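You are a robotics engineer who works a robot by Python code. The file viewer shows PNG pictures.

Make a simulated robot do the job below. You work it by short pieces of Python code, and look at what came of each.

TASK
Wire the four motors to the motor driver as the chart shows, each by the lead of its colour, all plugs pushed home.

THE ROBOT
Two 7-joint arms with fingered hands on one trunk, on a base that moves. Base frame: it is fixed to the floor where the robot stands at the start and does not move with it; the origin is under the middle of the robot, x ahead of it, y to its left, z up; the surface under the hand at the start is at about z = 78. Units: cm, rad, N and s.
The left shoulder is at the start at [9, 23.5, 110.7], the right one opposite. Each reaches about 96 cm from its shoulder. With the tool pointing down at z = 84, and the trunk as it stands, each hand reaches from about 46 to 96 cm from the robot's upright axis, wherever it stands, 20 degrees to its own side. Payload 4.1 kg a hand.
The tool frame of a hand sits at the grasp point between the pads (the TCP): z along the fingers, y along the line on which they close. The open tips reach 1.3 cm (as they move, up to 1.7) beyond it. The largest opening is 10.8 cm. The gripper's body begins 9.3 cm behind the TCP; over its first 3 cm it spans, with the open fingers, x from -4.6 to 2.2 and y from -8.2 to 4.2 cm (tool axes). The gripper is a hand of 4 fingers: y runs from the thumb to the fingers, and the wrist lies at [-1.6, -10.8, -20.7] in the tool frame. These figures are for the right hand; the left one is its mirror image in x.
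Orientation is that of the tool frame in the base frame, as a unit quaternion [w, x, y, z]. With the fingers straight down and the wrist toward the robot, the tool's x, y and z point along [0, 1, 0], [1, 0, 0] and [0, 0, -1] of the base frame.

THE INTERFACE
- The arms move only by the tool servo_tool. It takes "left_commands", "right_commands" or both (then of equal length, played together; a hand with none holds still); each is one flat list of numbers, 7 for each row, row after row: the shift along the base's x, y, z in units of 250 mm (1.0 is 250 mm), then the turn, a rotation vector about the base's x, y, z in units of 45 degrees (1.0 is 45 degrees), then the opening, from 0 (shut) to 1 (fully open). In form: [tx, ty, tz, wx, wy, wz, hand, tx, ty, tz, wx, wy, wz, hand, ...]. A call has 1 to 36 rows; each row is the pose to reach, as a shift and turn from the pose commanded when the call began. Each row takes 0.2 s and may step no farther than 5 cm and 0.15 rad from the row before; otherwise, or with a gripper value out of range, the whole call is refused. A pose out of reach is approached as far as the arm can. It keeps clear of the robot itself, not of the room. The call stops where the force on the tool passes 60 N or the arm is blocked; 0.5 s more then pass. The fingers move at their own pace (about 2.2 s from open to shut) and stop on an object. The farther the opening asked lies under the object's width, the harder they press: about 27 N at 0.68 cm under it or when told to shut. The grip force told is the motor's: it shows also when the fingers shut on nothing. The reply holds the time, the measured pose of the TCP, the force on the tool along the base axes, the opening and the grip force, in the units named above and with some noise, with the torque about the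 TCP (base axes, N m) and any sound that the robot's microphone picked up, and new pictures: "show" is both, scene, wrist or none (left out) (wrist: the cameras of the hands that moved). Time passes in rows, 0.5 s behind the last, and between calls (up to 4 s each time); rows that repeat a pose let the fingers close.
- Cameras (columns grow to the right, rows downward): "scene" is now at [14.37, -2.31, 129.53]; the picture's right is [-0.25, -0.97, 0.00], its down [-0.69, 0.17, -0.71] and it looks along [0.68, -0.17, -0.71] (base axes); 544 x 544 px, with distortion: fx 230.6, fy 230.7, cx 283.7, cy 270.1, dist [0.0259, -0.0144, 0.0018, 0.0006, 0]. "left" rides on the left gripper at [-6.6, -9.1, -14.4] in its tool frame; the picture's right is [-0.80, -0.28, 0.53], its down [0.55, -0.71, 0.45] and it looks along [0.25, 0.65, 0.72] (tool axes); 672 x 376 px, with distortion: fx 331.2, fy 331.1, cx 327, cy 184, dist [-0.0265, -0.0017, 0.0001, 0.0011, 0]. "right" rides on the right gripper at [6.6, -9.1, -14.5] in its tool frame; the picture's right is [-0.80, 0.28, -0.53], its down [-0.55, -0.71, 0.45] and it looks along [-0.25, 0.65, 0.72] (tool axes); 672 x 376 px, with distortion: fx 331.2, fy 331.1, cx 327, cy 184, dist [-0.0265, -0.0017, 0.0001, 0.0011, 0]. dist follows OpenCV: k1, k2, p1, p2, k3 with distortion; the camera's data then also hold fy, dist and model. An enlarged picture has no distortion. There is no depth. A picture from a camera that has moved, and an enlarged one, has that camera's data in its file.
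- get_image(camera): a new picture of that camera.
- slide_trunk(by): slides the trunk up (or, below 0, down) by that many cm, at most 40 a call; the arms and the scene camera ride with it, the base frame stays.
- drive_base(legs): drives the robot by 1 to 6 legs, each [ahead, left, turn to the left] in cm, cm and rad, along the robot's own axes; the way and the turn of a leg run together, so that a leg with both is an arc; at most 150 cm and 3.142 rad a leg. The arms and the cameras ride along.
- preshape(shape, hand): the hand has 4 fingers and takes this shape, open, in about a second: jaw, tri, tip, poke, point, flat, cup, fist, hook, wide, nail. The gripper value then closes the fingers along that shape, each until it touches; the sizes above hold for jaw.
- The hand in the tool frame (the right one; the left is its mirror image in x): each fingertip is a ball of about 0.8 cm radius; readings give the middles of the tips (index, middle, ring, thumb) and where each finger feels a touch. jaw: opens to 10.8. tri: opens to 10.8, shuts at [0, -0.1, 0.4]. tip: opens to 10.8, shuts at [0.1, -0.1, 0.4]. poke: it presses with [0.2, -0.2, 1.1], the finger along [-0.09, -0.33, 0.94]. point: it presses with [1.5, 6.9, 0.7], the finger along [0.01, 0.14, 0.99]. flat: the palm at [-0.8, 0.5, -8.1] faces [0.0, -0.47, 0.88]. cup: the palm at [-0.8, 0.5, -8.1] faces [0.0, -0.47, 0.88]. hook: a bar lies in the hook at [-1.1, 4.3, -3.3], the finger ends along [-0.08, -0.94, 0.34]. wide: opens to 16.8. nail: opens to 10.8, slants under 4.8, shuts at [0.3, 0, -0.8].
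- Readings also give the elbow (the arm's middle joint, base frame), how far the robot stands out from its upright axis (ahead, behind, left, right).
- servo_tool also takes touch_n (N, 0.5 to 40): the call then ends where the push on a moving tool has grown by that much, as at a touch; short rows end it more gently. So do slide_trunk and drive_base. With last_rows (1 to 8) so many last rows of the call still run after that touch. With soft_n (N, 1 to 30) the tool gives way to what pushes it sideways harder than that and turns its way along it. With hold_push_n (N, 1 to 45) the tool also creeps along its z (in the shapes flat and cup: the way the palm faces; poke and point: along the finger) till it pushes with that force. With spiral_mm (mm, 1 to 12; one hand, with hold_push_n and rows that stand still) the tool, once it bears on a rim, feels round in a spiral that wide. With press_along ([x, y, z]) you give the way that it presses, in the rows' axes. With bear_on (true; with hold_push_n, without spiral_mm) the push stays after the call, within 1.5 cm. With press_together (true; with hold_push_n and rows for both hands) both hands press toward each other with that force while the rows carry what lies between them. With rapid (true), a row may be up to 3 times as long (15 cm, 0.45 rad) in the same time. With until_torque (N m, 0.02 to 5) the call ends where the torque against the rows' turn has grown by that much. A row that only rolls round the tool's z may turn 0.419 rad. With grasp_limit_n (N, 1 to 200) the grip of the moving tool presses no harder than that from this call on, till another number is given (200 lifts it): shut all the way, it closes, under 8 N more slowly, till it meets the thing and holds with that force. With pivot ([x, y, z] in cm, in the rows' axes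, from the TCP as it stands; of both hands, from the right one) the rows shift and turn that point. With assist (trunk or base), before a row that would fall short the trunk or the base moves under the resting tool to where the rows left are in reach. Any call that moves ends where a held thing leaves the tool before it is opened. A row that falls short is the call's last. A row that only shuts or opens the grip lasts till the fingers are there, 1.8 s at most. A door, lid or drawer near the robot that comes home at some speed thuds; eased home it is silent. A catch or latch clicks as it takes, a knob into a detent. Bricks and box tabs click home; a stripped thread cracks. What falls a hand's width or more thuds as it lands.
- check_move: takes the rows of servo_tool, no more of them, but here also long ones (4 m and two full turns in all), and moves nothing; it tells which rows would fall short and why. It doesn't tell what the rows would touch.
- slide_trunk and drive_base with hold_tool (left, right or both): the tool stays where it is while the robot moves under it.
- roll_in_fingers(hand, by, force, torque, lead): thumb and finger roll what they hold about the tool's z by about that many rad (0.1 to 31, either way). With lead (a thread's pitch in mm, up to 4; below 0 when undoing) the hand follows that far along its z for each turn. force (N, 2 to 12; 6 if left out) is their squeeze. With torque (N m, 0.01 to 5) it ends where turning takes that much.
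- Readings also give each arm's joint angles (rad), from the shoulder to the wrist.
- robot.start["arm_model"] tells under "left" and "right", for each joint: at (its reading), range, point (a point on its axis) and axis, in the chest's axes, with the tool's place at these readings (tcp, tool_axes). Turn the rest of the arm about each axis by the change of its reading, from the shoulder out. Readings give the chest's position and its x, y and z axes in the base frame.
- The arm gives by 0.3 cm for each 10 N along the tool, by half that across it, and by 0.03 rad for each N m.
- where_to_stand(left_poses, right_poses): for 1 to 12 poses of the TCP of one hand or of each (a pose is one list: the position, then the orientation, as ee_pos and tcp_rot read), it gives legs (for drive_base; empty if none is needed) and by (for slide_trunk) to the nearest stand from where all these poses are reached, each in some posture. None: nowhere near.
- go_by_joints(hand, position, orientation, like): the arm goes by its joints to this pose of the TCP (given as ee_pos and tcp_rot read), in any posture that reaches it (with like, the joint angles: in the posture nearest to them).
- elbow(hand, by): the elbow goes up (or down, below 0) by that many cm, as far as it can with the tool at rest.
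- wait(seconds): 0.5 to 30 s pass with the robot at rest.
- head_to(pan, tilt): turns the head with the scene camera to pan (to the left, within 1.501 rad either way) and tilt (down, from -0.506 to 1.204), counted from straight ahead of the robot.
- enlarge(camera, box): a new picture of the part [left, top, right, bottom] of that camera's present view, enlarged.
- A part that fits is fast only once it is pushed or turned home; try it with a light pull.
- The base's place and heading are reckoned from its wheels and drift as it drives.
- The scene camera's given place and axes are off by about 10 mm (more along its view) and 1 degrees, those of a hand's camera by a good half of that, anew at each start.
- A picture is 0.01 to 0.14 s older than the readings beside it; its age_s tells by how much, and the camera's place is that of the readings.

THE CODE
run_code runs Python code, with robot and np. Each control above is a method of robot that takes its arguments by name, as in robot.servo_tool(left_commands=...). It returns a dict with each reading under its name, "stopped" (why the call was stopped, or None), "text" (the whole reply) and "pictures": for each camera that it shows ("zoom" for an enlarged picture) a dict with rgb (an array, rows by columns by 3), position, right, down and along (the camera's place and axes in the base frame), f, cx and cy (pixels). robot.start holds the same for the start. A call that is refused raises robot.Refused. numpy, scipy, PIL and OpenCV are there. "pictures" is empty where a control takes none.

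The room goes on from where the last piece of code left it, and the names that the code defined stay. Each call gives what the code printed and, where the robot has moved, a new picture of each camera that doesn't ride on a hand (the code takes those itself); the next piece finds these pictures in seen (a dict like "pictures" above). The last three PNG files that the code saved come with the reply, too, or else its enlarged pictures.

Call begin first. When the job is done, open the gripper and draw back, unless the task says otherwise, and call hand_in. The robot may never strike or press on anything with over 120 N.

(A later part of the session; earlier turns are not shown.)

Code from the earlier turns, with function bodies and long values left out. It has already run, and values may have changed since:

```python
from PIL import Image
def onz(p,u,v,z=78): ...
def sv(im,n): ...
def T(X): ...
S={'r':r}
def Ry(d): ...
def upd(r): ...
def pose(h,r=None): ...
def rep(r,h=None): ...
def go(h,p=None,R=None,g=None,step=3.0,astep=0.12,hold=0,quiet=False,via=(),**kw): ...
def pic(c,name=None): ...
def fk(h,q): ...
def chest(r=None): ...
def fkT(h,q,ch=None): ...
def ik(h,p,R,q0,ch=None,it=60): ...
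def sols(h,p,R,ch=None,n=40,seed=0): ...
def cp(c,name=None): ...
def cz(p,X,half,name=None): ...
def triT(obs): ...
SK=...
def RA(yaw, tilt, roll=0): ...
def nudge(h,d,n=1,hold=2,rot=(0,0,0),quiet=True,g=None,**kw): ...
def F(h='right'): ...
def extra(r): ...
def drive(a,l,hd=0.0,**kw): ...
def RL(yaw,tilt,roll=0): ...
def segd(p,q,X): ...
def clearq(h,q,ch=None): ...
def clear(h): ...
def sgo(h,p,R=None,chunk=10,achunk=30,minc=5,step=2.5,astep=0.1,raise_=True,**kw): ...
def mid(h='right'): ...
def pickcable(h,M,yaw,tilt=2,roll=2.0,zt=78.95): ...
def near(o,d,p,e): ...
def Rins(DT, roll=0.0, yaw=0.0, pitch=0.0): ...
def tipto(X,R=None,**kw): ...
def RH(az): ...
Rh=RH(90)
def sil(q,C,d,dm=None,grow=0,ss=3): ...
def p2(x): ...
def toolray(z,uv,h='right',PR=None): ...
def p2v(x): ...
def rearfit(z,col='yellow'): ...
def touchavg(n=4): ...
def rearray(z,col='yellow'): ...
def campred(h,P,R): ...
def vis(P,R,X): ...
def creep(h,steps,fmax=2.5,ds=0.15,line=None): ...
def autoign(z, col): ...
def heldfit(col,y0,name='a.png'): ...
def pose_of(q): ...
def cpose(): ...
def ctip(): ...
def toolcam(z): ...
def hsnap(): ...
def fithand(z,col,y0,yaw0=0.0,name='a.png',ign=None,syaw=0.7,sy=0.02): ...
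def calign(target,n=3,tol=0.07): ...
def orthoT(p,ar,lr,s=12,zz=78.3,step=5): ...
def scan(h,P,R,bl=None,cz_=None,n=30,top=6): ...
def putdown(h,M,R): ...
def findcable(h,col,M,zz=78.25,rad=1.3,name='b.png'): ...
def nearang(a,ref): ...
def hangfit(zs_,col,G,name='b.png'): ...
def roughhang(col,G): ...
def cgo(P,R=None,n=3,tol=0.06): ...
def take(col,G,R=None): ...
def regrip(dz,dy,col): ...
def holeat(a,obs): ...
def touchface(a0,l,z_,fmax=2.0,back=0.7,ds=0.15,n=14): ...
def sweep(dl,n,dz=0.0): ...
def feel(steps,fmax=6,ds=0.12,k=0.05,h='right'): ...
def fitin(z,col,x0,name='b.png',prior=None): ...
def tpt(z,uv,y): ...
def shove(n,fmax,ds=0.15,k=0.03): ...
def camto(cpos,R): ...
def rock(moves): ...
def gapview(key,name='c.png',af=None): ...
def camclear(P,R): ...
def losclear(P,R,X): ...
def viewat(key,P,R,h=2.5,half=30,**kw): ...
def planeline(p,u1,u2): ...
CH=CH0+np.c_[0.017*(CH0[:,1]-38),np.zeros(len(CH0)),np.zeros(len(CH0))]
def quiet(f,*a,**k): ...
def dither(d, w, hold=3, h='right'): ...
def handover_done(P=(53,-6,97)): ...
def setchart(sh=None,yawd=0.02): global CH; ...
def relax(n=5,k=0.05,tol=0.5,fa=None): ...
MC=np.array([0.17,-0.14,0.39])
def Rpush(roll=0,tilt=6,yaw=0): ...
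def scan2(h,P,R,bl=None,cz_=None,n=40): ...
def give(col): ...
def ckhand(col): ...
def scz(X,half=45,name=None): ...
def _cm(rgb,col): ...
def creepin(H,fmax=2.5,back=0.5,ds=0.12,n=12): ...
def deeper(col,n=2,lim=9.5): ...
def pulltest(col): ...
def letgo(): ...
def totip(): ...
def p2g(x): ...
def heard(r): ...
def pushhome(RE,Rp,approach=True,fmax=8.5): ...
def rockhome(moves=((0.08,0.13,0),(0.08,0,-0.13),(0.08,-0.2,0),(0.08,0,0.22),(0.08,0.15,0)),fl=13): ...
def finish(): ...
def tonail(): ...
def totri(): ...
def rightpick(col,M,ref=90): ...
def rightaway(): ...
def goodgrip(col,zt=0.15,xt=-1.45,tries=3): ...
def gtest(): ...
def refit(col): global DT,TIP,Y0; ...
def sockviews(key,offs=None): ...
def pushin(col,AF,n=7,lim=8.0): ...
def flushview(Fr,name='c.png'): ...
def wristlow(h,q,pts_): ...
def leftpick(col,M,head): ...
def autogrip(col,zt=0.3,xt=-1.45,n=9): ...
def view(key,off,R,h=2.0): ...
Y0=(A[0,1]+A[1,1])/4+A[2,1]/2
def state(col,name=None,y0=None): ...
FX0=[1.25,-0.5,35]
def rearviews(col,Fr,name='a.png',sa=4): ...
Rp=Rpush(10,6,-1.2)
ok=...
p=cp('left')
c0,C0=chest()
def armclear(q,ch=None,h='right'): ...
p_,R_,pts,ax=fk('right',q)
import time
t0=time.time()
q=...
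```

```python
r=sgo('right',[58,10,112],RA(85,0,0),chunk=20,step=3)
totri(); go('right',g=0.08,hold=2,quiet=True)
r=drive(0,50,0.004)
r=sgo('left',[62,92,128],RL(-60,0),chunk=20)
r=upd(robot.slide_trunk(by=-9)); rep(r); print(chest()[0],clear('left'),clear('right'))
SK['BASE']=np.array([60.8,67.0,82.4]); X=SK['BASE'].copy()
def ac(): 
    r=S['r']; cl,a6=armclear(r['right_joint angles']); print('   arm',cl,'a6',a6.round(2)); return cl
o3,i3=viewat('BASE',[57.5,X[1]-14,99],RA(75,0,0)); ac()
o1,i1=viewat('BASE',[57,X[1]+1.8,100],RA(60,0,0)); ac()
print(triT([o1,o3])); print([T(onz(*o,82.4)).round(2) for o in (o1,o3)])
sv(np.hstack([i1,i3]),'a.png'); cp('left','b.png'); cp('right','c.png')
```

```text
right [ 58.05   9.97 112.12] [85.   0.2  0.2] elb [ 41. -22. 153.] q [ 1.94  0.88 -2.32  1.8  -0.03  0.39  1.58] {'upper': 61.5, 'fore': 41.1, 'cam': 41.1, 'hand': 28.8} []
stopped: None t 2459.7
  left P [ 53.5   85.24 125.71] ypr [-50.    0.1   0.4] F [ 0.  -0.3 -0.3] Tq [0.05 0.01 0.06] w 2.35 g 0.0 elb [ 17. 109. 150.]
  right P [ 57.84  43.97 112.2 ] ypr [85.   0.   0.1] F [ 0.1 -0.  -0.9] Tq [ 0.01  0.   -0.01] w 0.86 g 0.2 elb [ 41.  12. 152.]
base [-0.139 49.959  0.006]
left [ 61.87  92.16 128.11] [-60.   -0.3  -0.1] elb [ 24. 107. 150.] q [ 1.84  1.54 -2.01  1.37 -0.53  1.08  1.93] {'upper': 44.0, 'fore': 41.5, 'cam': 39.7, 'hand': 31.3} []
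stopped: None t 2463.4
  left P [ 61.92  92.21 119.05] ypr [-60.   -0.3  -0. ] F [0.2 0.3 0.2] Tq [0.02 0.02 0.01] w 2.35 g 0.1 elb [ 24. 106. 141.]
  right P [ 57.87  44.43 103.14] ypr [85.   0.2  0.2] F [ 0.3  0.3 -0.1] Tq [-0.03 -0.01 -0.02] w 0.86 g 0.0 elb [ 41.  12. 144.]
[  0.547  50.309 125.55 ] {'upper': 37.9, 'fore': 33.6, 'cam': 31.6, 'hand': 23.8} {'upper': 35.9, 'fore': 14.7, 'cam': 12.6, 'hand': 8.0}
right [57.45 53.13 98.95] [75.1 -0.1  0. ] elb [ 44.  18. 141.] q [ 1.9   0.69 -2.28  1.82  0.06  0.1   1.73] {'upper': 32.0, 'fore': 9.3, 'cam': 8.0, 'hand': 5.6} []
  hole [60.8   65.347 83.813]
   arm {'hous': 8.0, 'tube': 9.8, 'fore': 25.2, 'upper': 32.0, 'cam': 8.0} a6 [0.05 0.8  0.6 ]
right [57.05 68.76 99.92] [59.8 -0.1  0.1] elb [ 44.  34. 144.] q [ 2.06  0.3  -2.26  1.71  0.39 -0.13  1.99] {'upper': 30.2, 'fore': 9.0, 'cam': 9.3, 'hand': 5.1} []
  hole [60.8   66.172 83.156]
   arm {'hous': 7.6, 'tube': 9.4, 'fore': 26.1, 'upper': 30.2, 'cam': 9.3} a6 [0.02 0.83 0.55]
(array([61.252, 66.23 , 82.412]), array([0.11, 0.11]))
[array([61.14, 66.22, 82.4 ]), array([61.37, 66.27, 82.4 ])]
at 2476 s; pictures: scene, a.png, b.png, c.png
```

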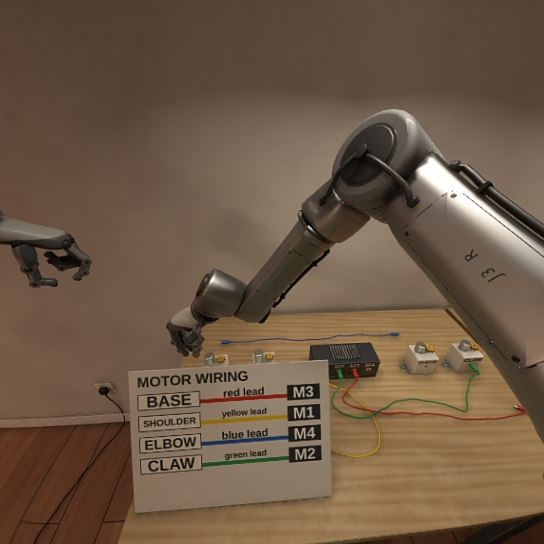

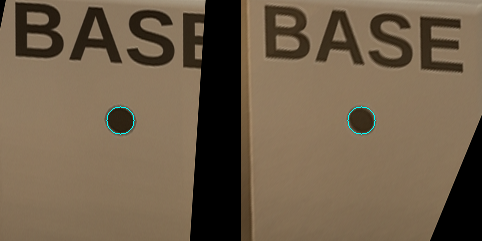

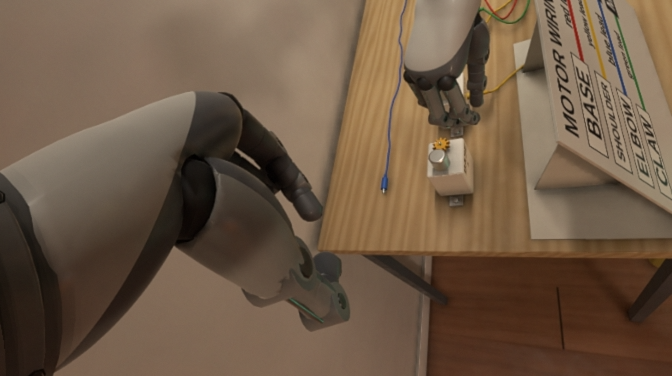

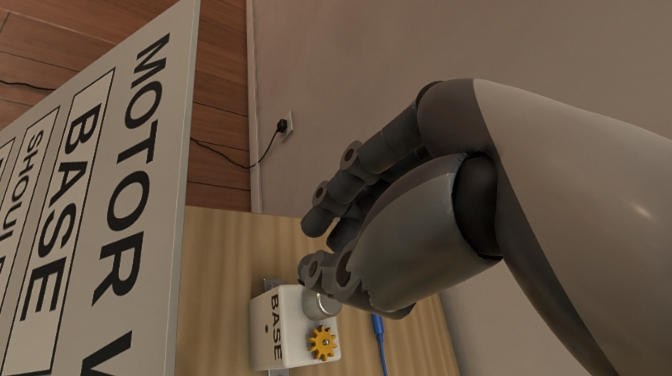

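```python
SK['BASE']=np.array([61.25,66.23,82.41]); X=SK['BASE'].copy()
pc=cp('right')
for uv in ((197,0),(187,190),(176,376)): print(T(onz(pc,*uv,104.7)).round(2))
setchart(np.array([60.85,51.33,82.4]),yawd=0.027); print(CH[CH[:,2]>104.6].round(1)[[0,-1]])
r=upd(robot.head_to(pan=1.1,tilt=0.5)); sv(r['pictures']['scene']['rgb'],'a.png')
r=upd(robot.head_to(pan=0.15,tilt=0.55))
```

```text
[ 48.95  77.78 104.7 ]
[ 48.84  68.91 104.7 ]
[ 48.69  64.03 104.7 ]
[[ 48.6  36.5 104.8]
 [ 49.8  81.5 104.8]]
at 2480 s; pictures: scene, a.png
```

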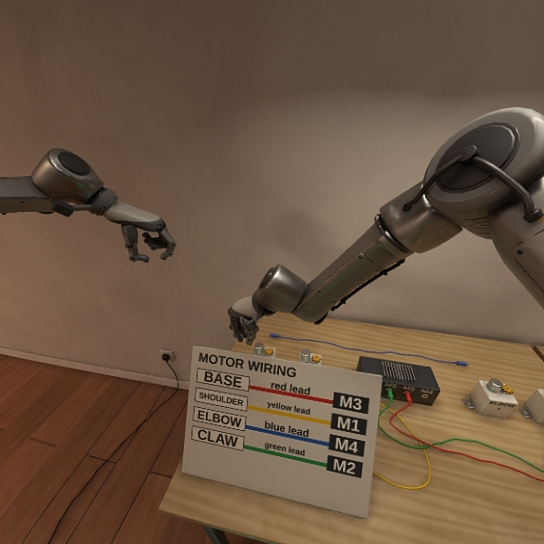

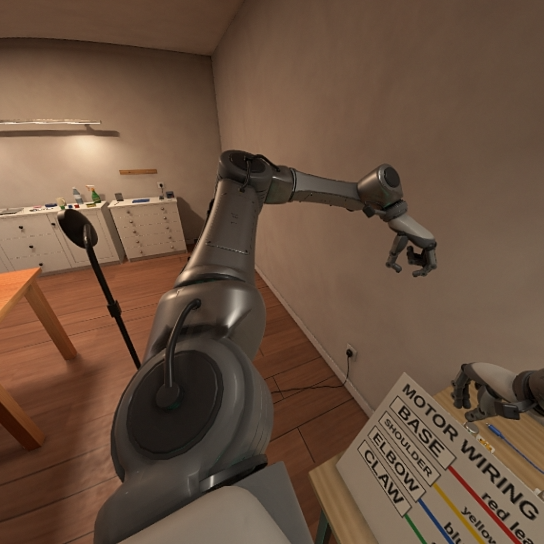

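```python
Rl=RL(-85,0,25); Pl=np.array([57,92,106.]); q=ik('left',Pl,Rl,S['r']['left_joint angles']); print(q,fkT('left',q)[2][3],clearq('left',q))
r=sgo('left',Pl,Rl,chunk=15,touch_n=5)
Rb=Rpush(5,3,-1.5)
r=sgo('right',[61.5,X[1],93],Rb,touch_n=4,step=1.5,minc=-5,raise_=False); ac()
r=sgo('right',[59.0,X[1],88],Rb,touch_n=3,step=0.8,minc=-5,raise_=False); ac()
p=cp('left','a.png'); print(T(p['position'])); cz(p,[53,50,102],100,'b.png')
```

```text
[ 1.355  1.487 -1.948  1.325  0.017  1.289  1.043] [ 25.6   108.278 132.542] {'upper': 35.07291066446066, 'fore': 26.104643231561525, 'cam': 25.673914683658897, 'hand': 13.811870979905386}
left [ 56.87  92.13 105.76] [-85.1 -25.2   0.3] elb [ 25. 109. 132.] q [ 1.31  1.5  -1.88  1.34 -0.01  1.29  1.05] {'upper': 35.1, 'fore': 26.2, 'cam': 25.8, 'hand': 13.8} []
right [61.61 66.24 92.9 ] [88.4 -5.1 -2.7] elb [ 47.  28. 130.] q [ 1.67  0.37 -2.11  1.34  0.02  0.28  1.59] {'upper': 19.7, 'fore': 7.3, 'cam': 2.8, 'hand': 8.1} []
   arm {'hous': 8.5, 'tube': 9.6, 'fore': 16.6, 'upper': 19.7, 'cam': 2.8} a6 [-0.03  0.74  0.67]
right [59.05 66.07 88.17] [88.5 -5.  -3.2] elb [ 48.  27. 127.] q [ 1.59  0.35 -2.1   1.38 -0.01  0.18  1.55] {'upper': 16.4, 'fore': 2.6, 'cam': 0.1, 'hand': 5.3} []
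   arm {'hous': 5.3, 'tube': 5.6, 'fore': 12.2, 'upper': 16.4, 'cam': 0.1} a6 [0.   0.74 0.67]
[ 48.648 107.294 115.491]
at 2493 s; pictures: scene, a.png, b.png
```

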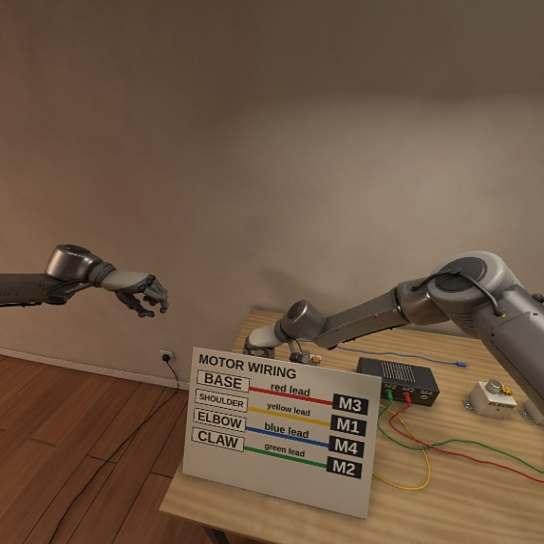

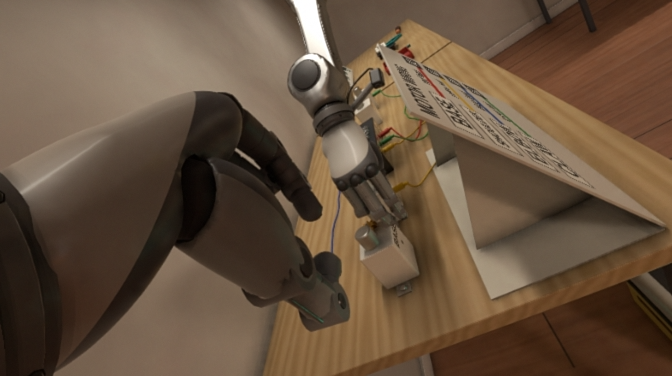

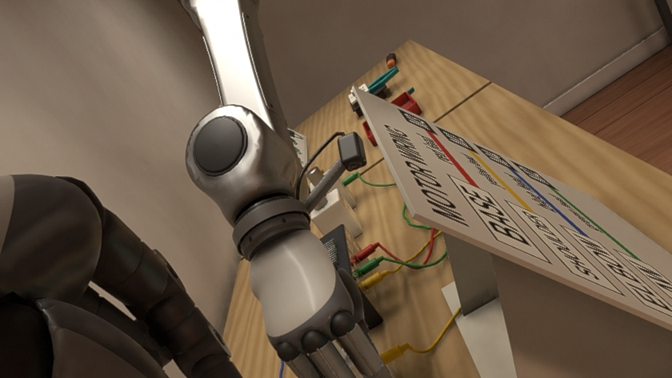

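```python
r=sgo('right',[58.3,X[1],85],Rb,touch_n=2.5,step=0.6,minc=-5,raise_=False); ac()
r=go('right',[58.2,X[1],82.85],Rb,touch_n=2.5,step=0.4,hold=1); ac()
r=go('right',[59.0,X[1],82.85],Rb,touch_n=2.5,step=0.2,hold=2); ac()
p=cp('left'); i1=cz(p,[53,52,98],100)['rgb']
Rb0=Rpush(8,0,-1.5)
r=go('right',[57.5,X[1],82.9],Rb0,touch_n=2.5,step=0.4,astep=0.03,hold=1,quiet=True)
r=go('right',[56.1,X[1],82.9],Rb0,touch_n=2.0,step=0.3,hold=2); ac()
p=cp('left'); i2=cz(p,[53,52,98],100)['rgb']; sv(np.vstack([i1,i2]),'a.png')
```

```text
right [58.2  66.44 84.95] [88.5 -5.  -3.2] elb [ 48.  28. 124.] q [ 1.52  0.32 -2.1   1.35 -0.02  0.15  1.52] {'upper': 13.7, 'fore': 0.6, 'cam': 1.0, 'hand': 4.4} []
   arm {'hous': 4.4, 'tube': 4.0, 'fore': 9.4, 'upper': 13.7, 'cam': 1.0} a6 [0.03 0.74 0.67]
stopped: None t 2496.6
  right P [58.14 66.31 82.84] ypr [88.8 -4.9 -3. ] F [-0.4  0.6  0.3] Tq [ 0.01  0.   -0.03] w 0.86 g 0.0 elb [ 47.  28. 122.]
  >> right joints allow a turn about the tool's z of: [3.316, -1.047]
   arm {'hous': 4.8, 'tube': 3.5, 'fore': 7.5, 'upper': 12.0, 'cam': 2.2} a6 [0.06 0.74 0.67]
stopped: None t 2498.2
  right P [59.05 65.99 82.8 ] ypr [88.2 -5.  -2.7] F [-0.2 -0.1  0.4] Tq [ 0.   -0.01 -0.01] w 0.86 g 0.0 elb [ 47.  28. 122.]
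  >> left_mean force: [-0.04, 0.3, -0.22]
  >> right_mean force: [0.47, 0.24, -0.07]
  >> right joints allow a turn about the tool's z of: [3.142, -1.047]
   arm {'hous': 5.6, 'tube': 3.9, 'fore': 7.5, 'upper': 11.8, 'cam': 2.8} a6 [0.07 0.74 0.67]
stopped: None t 2500.9
  right P [56.22 66.23 83.07] ypr [88.3 -8.3 -0.1] F [ 0.2 -0.5  0. ] Tq [-0.01 -0.03 -0.01] w 0.86 g 0.1 elb [ 46.  26. 121.]
  >> left_mean force: [-0.04, -0.08, -0.42]
  >> right_mean force: [-0.1, -0.08, -0.04]
  >> right joints allow a turn about the tool's z of: [3.316, -1.396]
   arm {'hous': 3.9, 'tube': 2.1, 'fore': 6.2, 'upper': 11.6, 'cam': 1.0} a6 [0.13 0.7  0.71]
at 2501 s; pictures: scene, a.png
```

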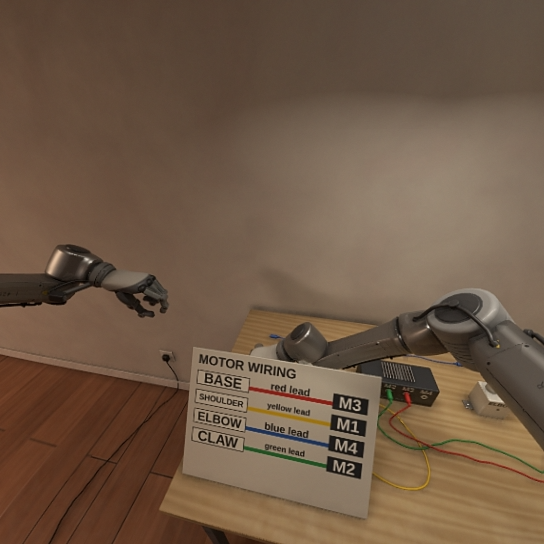

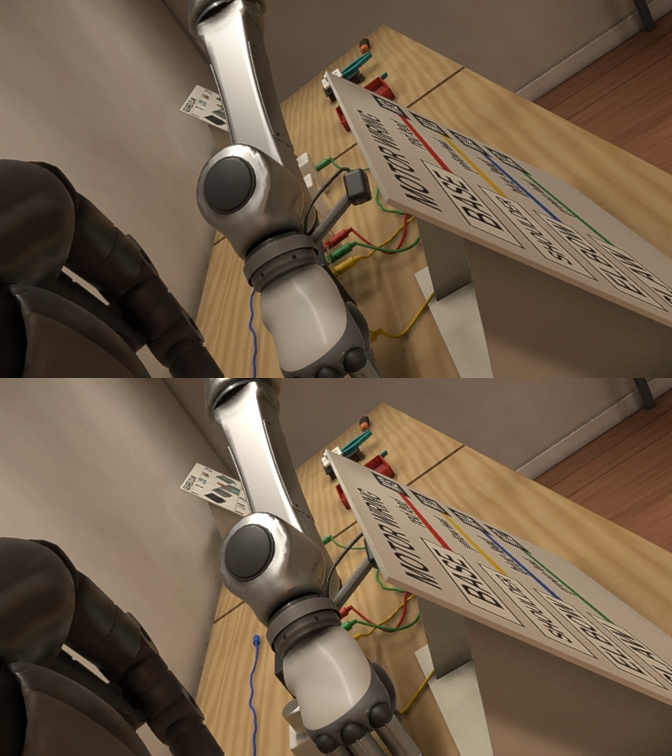

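```python
r=go('right',[58.2,X[1],83.5],Rb0,touch_n=2.5,step=0.5,quiet=True)
r=go('right',[59.0,X[1],88],Rb0,touch_n=3,step=0.8,quiet=True)
r=go('right',[61.5,X[1],94],Rb0,touch_n=3,step=1.2,quiet=True)
r=sgo('right',[60,48,104],RA(85,0,0),touch_n=4)
r=sgo('left',[54,86,118],RL(-50,0),chunk=15,touch_n=5)
r=upd(robot.slide_trunk(by=9)); print(chest()[0])
r=upd(robot.head_to(pan=-0.1,tilt=0.55))
r=drive(-2,7,0.004)
tonail()
r=sgo('right',[49,-14,96],RA(50,0,0),chunk=15)
p=cp('right','a.png'); sv(orthoT(p,[34,58],[-28,-2],s=24,step=2),'b.png')
```

```text
right [ 59.75  47.92 103.99] [85.2 -0.  -0.1] elb [ 42.  15. 144.] q [ 1.93  0.8  -2.28  1.71 -0.04  0.41  1.65] {'upper': 34.6, 'fore': 15.6, 'cam': 13.2, 'hand': 9.4} []
left [ 53.99  86.07 117.99] [-50.2   0.3   0. ] elb [ 18. 109. 141.] q [ 1.86  1.72 -1.92  1.8  -0.84  0.87  2.41] {'upper': 40.4, 'fore': 29.4, 'cam': 29.0, 'hand': 18.1} []
[  0.512  50.337 134.87 ]
stopped: None t 2529.9
  left P [ 51.85  43.8  126.95] ypr [-50.1   0.1  -0.1] F [-0.6 -0.5 -0.6] Tq [-0.02 -0.01  0.  ] w 2.35 g 0.2 elb [ 15.  66. 150.]
  right P [ 57.57   5.77 112.95] ypr [85.5  0.4 -0.1] F [-0.  -0.2  0.1] Tq [-0.01  0.03  0.02] w 0.86 g 0.1 elb [ 41. -28. 152.]
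base [-1.939  7.477  0.007]
right [ 49.03 -13.79  95.92] [50.2  0.1  0.1] elb [ 32. -45. 140.] q [ 1.42  1.22 -2.24  2.06 -0.21 -0.24  1.68] {'upper': 70.4, 'fore': 53.5, 'cam': 52.8, 'hand': 46.6} []
at 2538 s; pictures: scene, a.png, b.png
```

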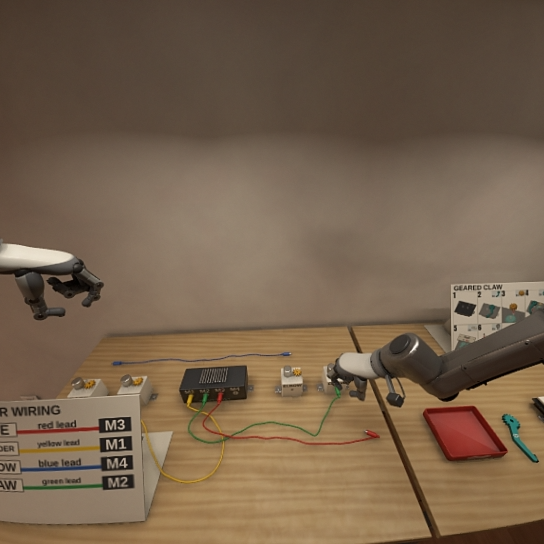

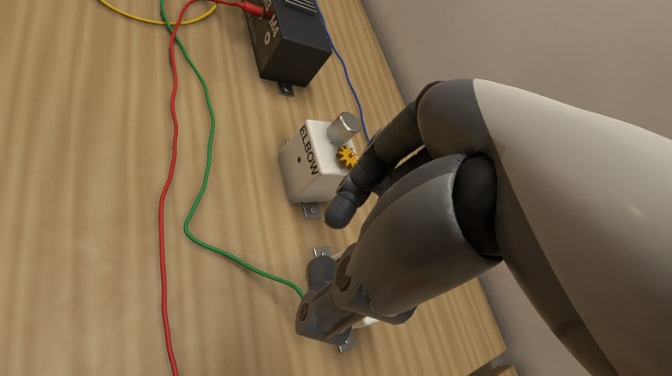

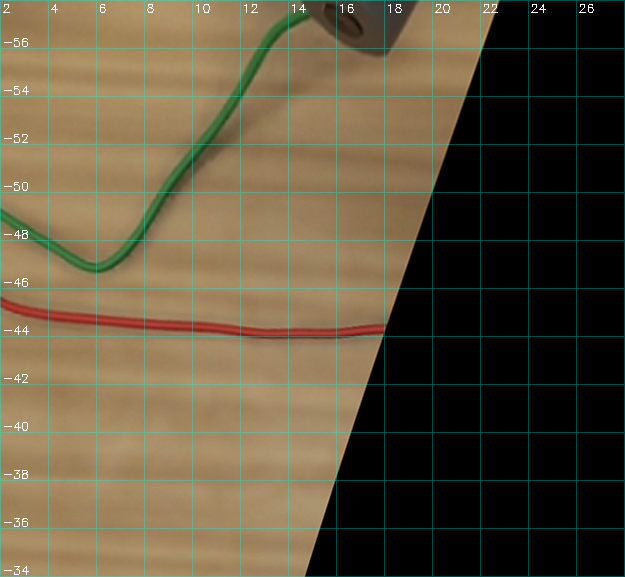

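```python
q=pic('scene'); print(T(onz(q,378,436,78.4)),T(onz(q,322,441,78.2)))
r=sgo('right',[45,-17,88],RA(10,2,1),chunk=15,achunk=15,touch_n=5)
p=cp('right','a.png'); c,ang=findcable('right','red',[44.2,-16.5])
```

```text
[ 44.407 -24.802  78.4  ] [44.723 -7.82  78.2  ]
right [ 45.12 -17.14  87.96] [10.1 -0.9 -2.2] elb [ 31. -46. 130.] q [ 1.07  1.13 -2.13  2.16 -0.2  -0.99  2.05] {'upper': 69.7, 'fore': 50.7, 'cam': 47.2, 'hand': 50.1} []
cable at [ 43.972 -16.555] dir 95.2 width 0.4
at 2543 s; pictures: scene, a.png, b.png
```

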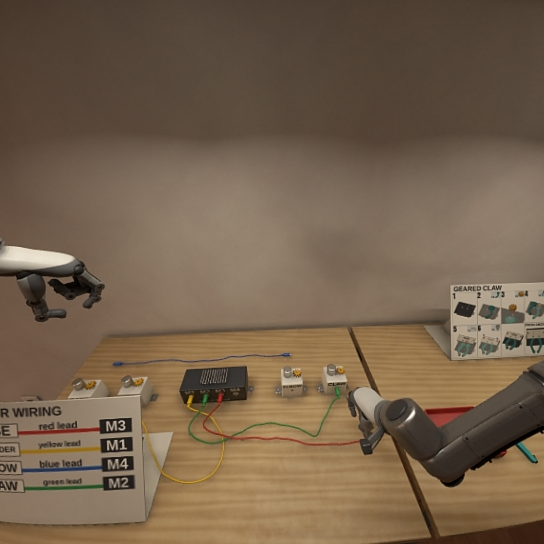

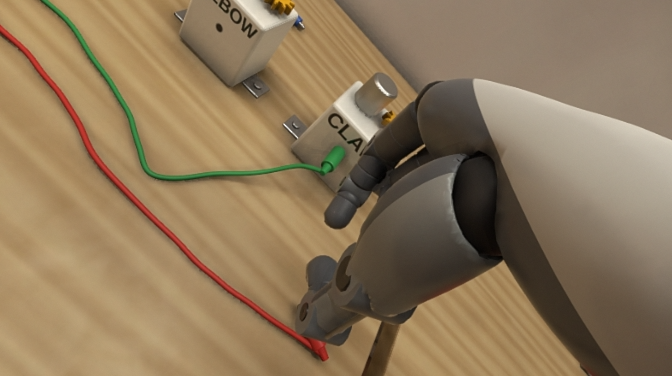

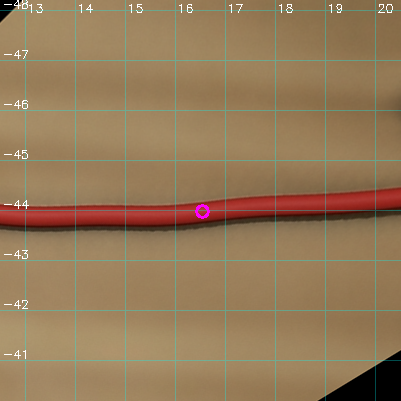

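```python
yaw=nearang(ang+90,0)
quiet(pickcable,'right',c,yaw,roll=1.0); print(mid('right'))
r=nudge('right',[0,0,6],n=7,hold=1); i1=cp('right')['rgb']
r=sgo('right',[42,-13,91],RA(30,2,1),step=1.2,achunk=15)
r=sgo('right',[38,-5,90],RA(85,2,1),step=1.2,achunk=20)
i2=cp('right')['rgb']; sv(np.vstack([i1,i2]),'a.png')
```

```text
[ 43.829 -16.349  79.055]
right [ 41.73 -13.03  91.01] [30.4 -1.2 -2.2] elb [ 31. -46. 132.] q [ 1.15  1.16 -2.2   2.24 -0.32 -0.83  1.87] {'upper': 69.9, 'fore': 51.2, 'cam': 49.2, 'hand': 46.1} []
right [37.95 -4.82 90.12] [84.8 -1.2 -1.8] elb [ 37. -41. 133.] q [ 1.29  1.   -2.24  2.06 -0.52 -0.16  1.5 ] {'upper': 68.0, 'fore': 46.5, 'cam': 51.3, 'hand': 37.4} []
at 2561 s; pictures: scene, a.png
```

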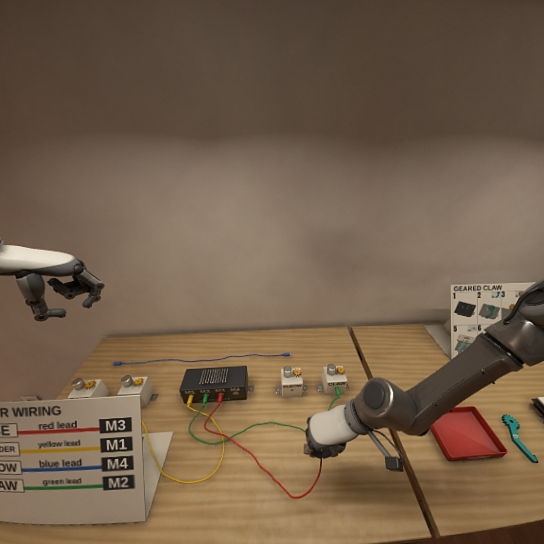

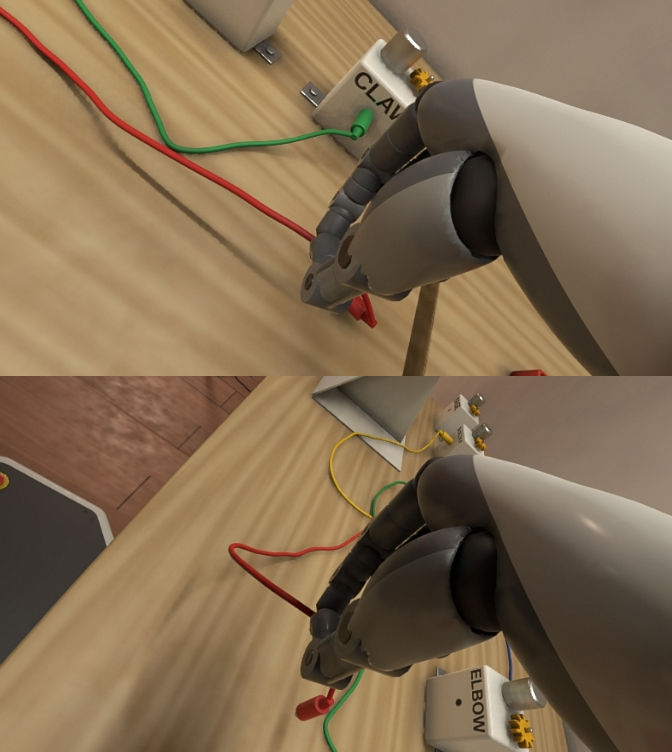

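```python
R=RA(85,2,1)
r=go('right',[37.5,-4,85],R,step=1.2,quiet=True)
putdown('right',[35,-3],R)
rightaway()
r=sgo('left',[49,1,99],RL(-95,0),chunk=20,step=3.5)
p=cp('left','a.png'); sv(orthoT(p,[28,52],[-16,8],s=25,step=2),'b.png')
```

```text
stopped: stopped in row 6 (right hand): the force on the tool changed by as much as was asked; the commanded pose now lies on the row's line, as far along as the tool got t 2565.8
  right P [35.12 -3.   78.3 ] ypr [84.8 -1.1 -2.2] F [-0.2 -0.8 -0.5] Tq [ 0.04  0.02 -0.02] w 0.0 g 5.2 elb [ 35. -39. 122.]
  >> right_touch: [[0.63, 0.29, 0.08], -, -, -]
  >> right joints allow a turn about the tool's z of: [2.443, -4.887]
  >> stopped in row 6 (right hand): the force on the tool changed by as much as was asked; the commanded pose now lies on the row's line, as far along as the tool got
right [ 46.04 -20.03  99.68] [84.8 -0.1  0.3] elb [ 27. -48. 141.] q [ 1.38  1.39 -2.08  1.87 -0.53  0.48  1.46] {'upper': 72.1, 'fore': 61.7, 'cam': 65.1, 'hand': 52.1} []
right [ 45.93 -37.96 106.1 ] [90.1 -0.1 -0.1] elb [ 19. -52. 144.] q [ 1.36  1.64 -2.02  1.6  -0.47  0.99  1.13] {'upper': 74.5, 'fore': 80.4, 'cam': 84.2, 'hand': 70.4} []
left [49.11  1.1  98.98] [-95.1  -0.1  -0.2] elb [ 44.  40. 137.] q [ 1.51  0.6  -1.92  1.59 -0.87  0.39  2.18] {'upper': 24.6, 'fore': 18.2, 'cam': 25.5, 'hand': 24.7} []
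at 2581 s; pictures: scene, a.png, b.png
```

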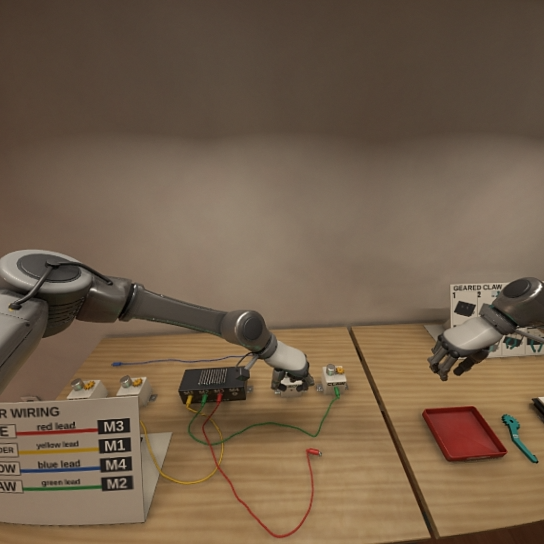

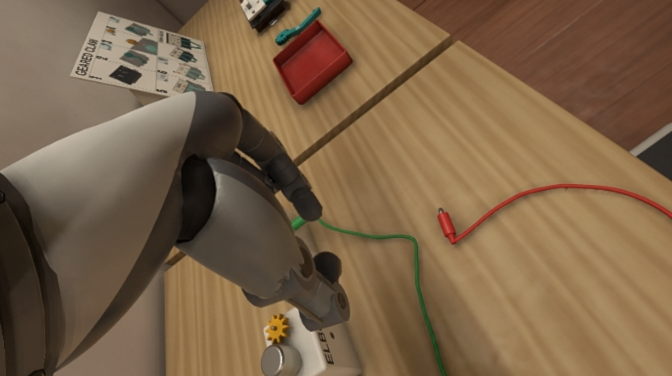

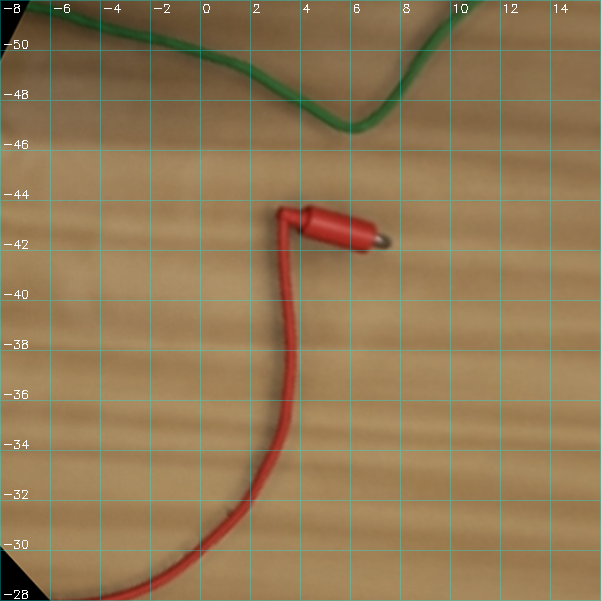

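```python
leftpick('red',[38.9,-3.6],3); i1=np.array(Image.open('a.png'))
m,_=_cm(i1,'red'); print('red near fingers',m[215:245,335:350].sum())
if m[215:245,335:350].sum()>30: G=give('red')
```

```text
cable at [38.886 -3.53 ] dir -176.1 width 0.43
left [38.54 -3.7  86.1 ] [-86.3  -1.6   1.8] elb [ 45.  26. 134.] q [ 1.58  0.2  -2.4   1.66 -0.77 -0.32  2.43] {'upper': 23.8, 'fore': 18.4, 'cam': 31.3, 'hand': 25.7} []
cable at [38.876 -3.475] dir -176.5 width 0.44
yaw -86.45891651993634
predicted [ 1.34  0.2  -2.33  1.42 -0.92 -0.22  2.41] {'upper': 14.8, 'fore': 12.4, 'cam': 29.4, 'hand': 24.3}
[39.027 -3.432 78.935] {'upper': 13.8, 'fore': 11.5, 'cam': 29.4, 'hand': 24.3}
red near fingers 96
left [42.01 -0.04 98.35] [-95.5 -16.5   6.1] elb [ 42.  46. 131.] q [ 1.31  0.7  -1.85  1.84 -1.    0.06  2.08] {'upper': 19.2, 'fore': 12.2, 'cam': 24.5, 'hand': 19.2} []
right [ 46.16 -16.07  94.83] [ 0.   0.2 89.7] elb [ 22. -49. 123.] q [ 0.61  1.17 -1.74  1.77  1.1   0.95  1.35] {'upper': 71.2, 'fore': 65.9, 'cam': 66.6, 'hand': 56.0} []
right [44.85 -7.02 92.16] [-0.1  0.1 90. ] elb [ 23. -46. 118.] q [ 0.57  1.01 -1.68  1.81  1.23  0.85  1.14] {'upper': 69.9, 'fore': 57.0, 'cam': 57.8, 'hand': 47.1} []
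hang [46.032 -0.793 94.837] 4.1
at 2614 s; pictures: scene, b.png, a.png
```

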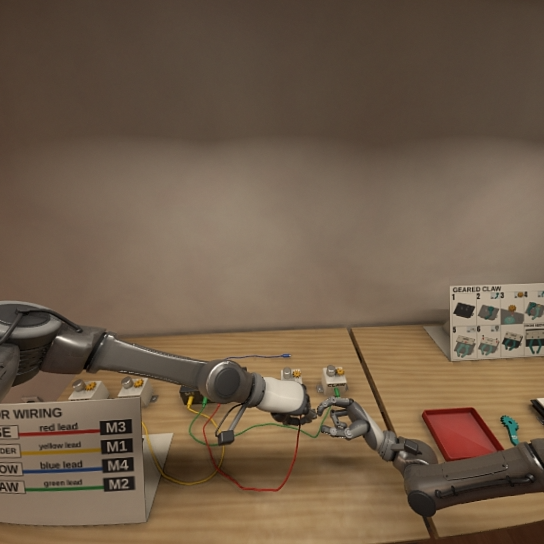

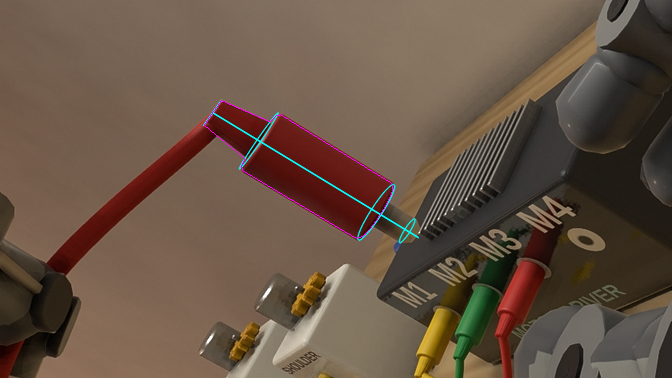

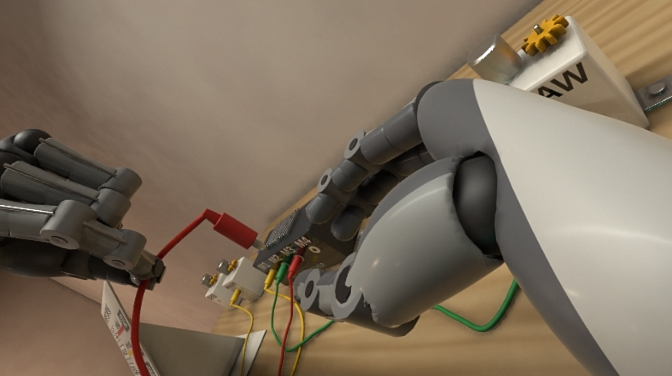

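```python
def gripfit(col,n=5):
    global FX0,Y0
    A=touchavg(n)
    if np.isnan(A).any(): return None
    FX0=[1.4,0.35,0]; Y0=(A[0,1]+A[1,1])/4+A[2,1]/2; z=hsnap()
    Tp,D=quiet(fithand,z,col,Y0,name='b.png'); m=(A[0,2]+A[1,2])/4+A[2,2]/2; pit=np.degrees(np.arcsin(D[2]))
    print('   mean z',round(m,3),'dz mid-idx',round(A[1,2]-A[0,2],2),'dy',round(A[1,1]-A[0,1],2),'pitch',round(pit,1),'tip',Tp.round(2)); return m,pit,A,Tp,D
def goodgrip(col,zt=0.3,xt=-1.45,tries=4,pr=(-0.5,4.5)):
    for i in range(tries):
        A=quiet(autogrip,col,zt=zt,xt=xt)
        if A is None: print('far off'); return None
        g=gripfit(col)
        if g is None: print('missed'); return None
        m,pit=g[:2]
        if 0.27<m<0.375 and pr[0]-1<pit<pr[1]:
            go('right',g=0.0,hold=5,grasp_limit_n=10,quiet=True); upd(robot.wait(seconds=2)); g=gripfit(col)
            go('right',g=0.0,hold=2,grasp_limit_n=6,quiet=True)
            if g and pr[0]-1<g[1]<pr[1]+1: print('ok zt',zt); return g
        zt+=np.clip((0.325-m)*1.1,-0.15,0.15); print('next zt',round(zt,2))
    return None
Rh2=Rh@Ry(-2.0); YAW0=0
G,Pg=take('red',G,R=Rh2)
g=goodgrip('red',zt=0.3)
```

```text
hang [45.65  -1.592 94.944] 23.4
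hang [45.891 -1.239 94.666] 11.4
hang [45.812 -1.158 94.877] 7.4
at [45.847 -1.952 96.416] want [45.75  -1.891 96.406]
touch idx/mid/thumb [[0.87, 0.68, 0.5], [-0.89, 0.53, 0.58], [-0.01, -0.7, 0.51]] w 0.83 g 5.8
   mean z 0.526 dz mid-idx 0.08 dy -0.15 pitch 13.9 tip [-2.36 -0.04  1.4 ]
next zt 0.15
touch idx/mid/thumb [[0.88, 0.63, 0.4], [-0.84, 0.42, 0.4], [-0.1, -0.75, 0.3]] w 1.01 g 6.4
   mean z 0.352 dz mid-idx -0.0 dy -0.21 pitch 9.8 tip [-2.36 -0.11  0.92]
next zt 0.12
touch idx/mid/thumb [[0.77, 0.7, 0.4], [-0.92, 0.48, 0.39], [-0.0, -0.69, 0.35]] w 1.01 g 5.9
   mean z 0.37 dz mid-idx -0.0 dy -0.22 pitch 9.1 tip [-2.43 -0.05  0.86]
next zt 0.07
touch idx/mid/thumb [[0.75, 0.48, 0.32], [-0.88, 0.39, 0.38], [-0.09, -0.8, 0.32]] w 1.0 g 6.0
   mean z 0.336 dz mid-idx 0.07 dy -0.09 pitch 16.6 tip [-2.39 -0.18  1.04]
next zt 0.06
at 2674 s; pictures: scene, a.png, b.png
```

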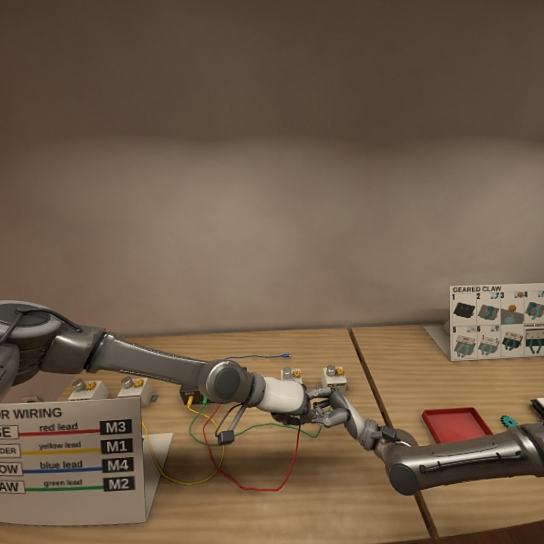

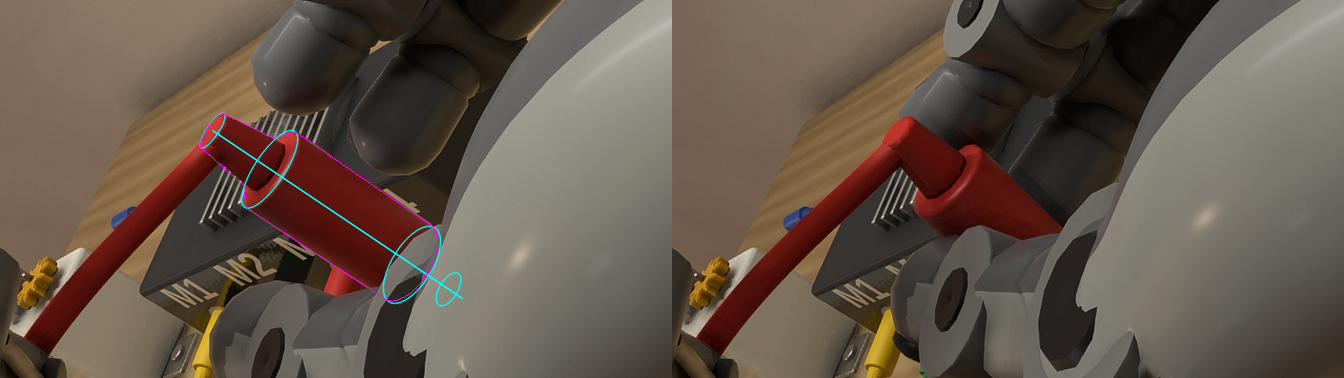

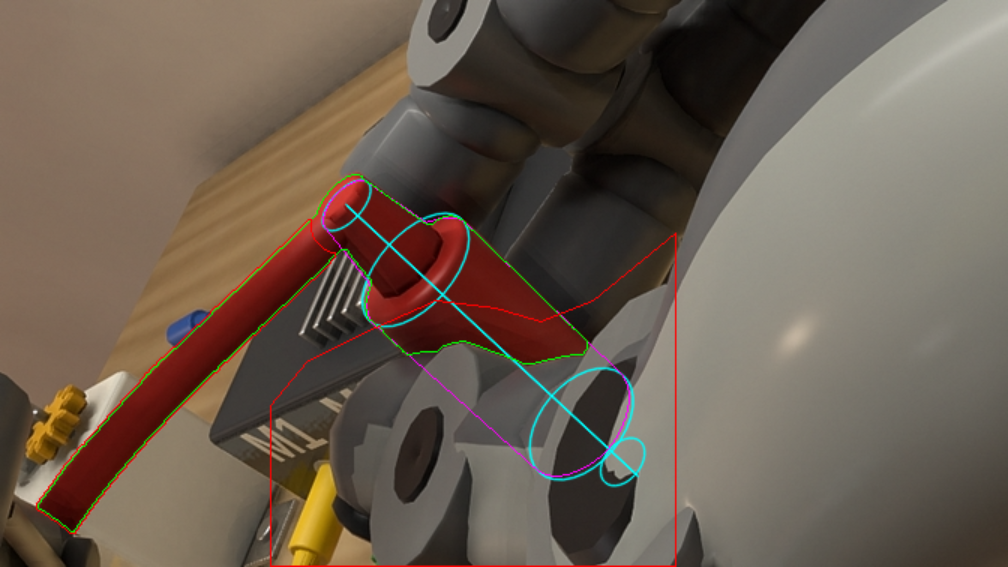

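```python
go('right',g=0.25,hold=3,quiet=True); upd(robot.wait(seconds=1)); x,X_,im=ckhand('red')
P,R=cpose(); dither(R@np.array([-0.1,0.22,0]),R@np.array([0,0,-0.3])); upd(robot.wait(seconds=1)); x,X_,im=ckhand('red')
A=autogrip('red',zt=0.33,xt=-1.4); g=gripfit('red')
```

```text
front in tool: by size [-1.526 -0.035  0.249] on y plane [-1.478 -0.112  0.076] 13.3
front in tool: by size [-1.38  -0.222  0.137] on y plane [-1.447 -0.112  0.265] 13.5
size [-1.36 -0.27  0.07] plane [-1.45 -0.11  0.27]
size [-1.42 -0.14  0.55] plane [-1.43 -0.11  0.54]
size [-1.25 -0.24  0.06] plane [-1.33 -0.11  0.22]
size [-1.37 -0.29  0.14] plane [-1.47 -0.11  0.38]
touch idx/mid/thumb [[1.02, 0.29, 0.31], [-0.9, 0.32, 0.44], [0.05, -0.9, 0.3]] w 0.62 g 5.7
touch idx/mid/thumb [[1.0, 0.31, 0.3], [-0.88, 0.32, 0.4], [-0.0, -0.91, 0.34]] w 0.62 g 5.3
   mean z 0.342 dz mid-idx 0.1 dy 0.01 pitch 6.7 tip [-2.33 -0.29  0.61]
at 2694 s; pictures: scene, a.png, b.png
```

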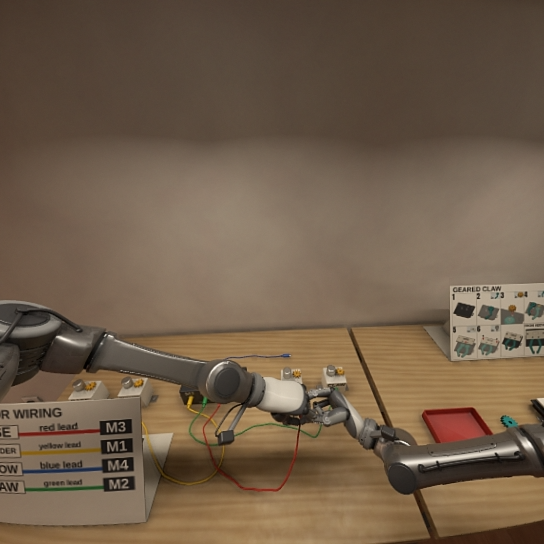

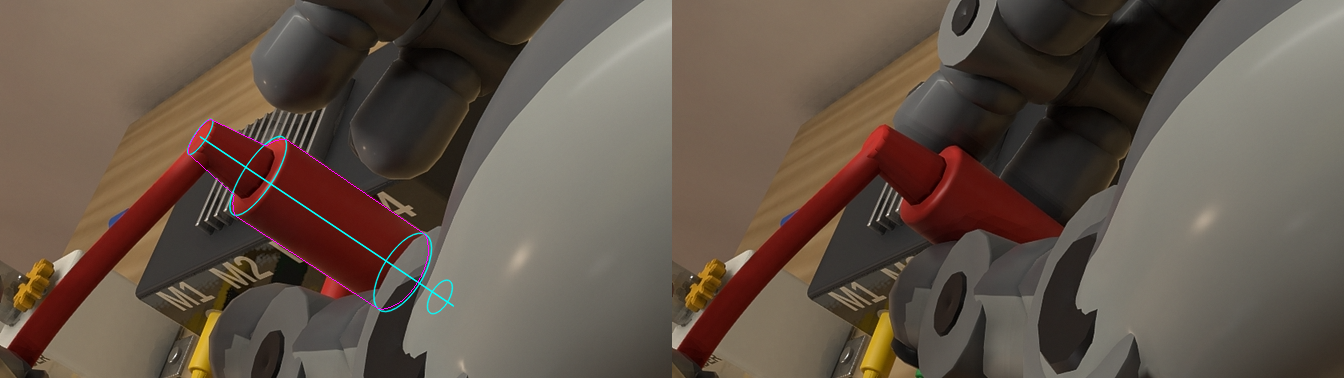

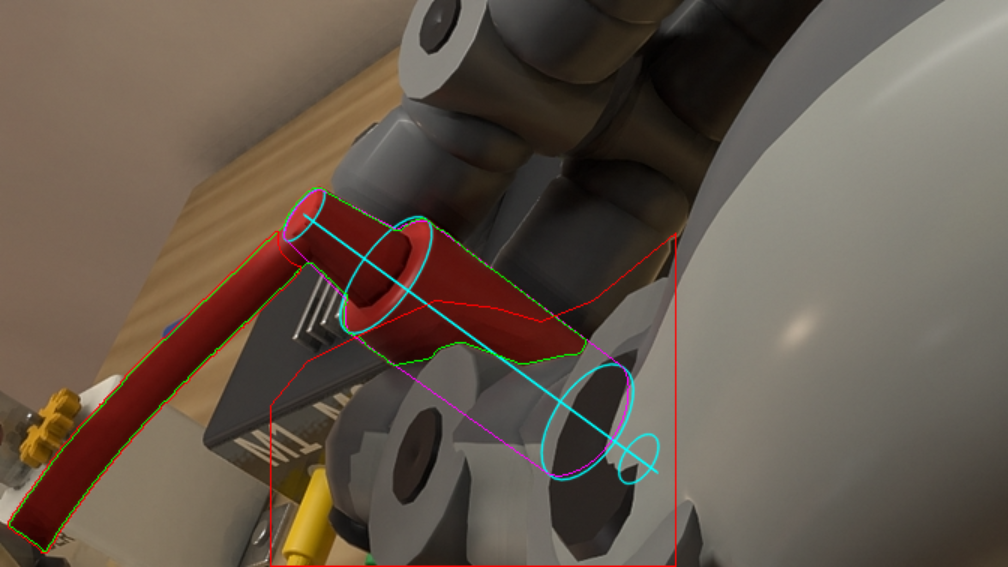

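```python
go('right',g=0.25,hold=3,quiet=True); P,R=cpose()
r=nudge('right',[0,0,0],n=2,rot=4.0*R[:,1],hold=3); print(pose('right')[1].T@np.array([0,0,-1.]))
A=autogrip('red',zt=0.36,xt=-1.42); g=gripfit('red')
```

```text
[-0.999 -0.003 -0.038]
size [-1.44 -0.21  0.34] plane [-1.5  -0.11  0.56]
size [-1.39 -0.07  0.5 ] plane [-1.37 -0.11  0.49]
size [-1.41 -0.23  0.07] plane [-1.49 -0.11  0.33]
touch idx/mid/thumb [[1.0, 0.38, 0.29], [-0.93, 0.5, 0.22], [-0.02, -0.72, 0.08]] w 0.66 g 5.7
touch idx/mid/thumb [[1.02, 0.41, 0.28], [-0.92, 0.5, 0.19], [0.02, -0.69, 0.08]] w 0.66 g 6.1
   mean z 0.159 dz mid-idx -0.09 dy 0.09 pitch -5.3 tip [-2.25 -0.11 -0.13]
at 2709 s; pictures: scene, a.png, b.png
```

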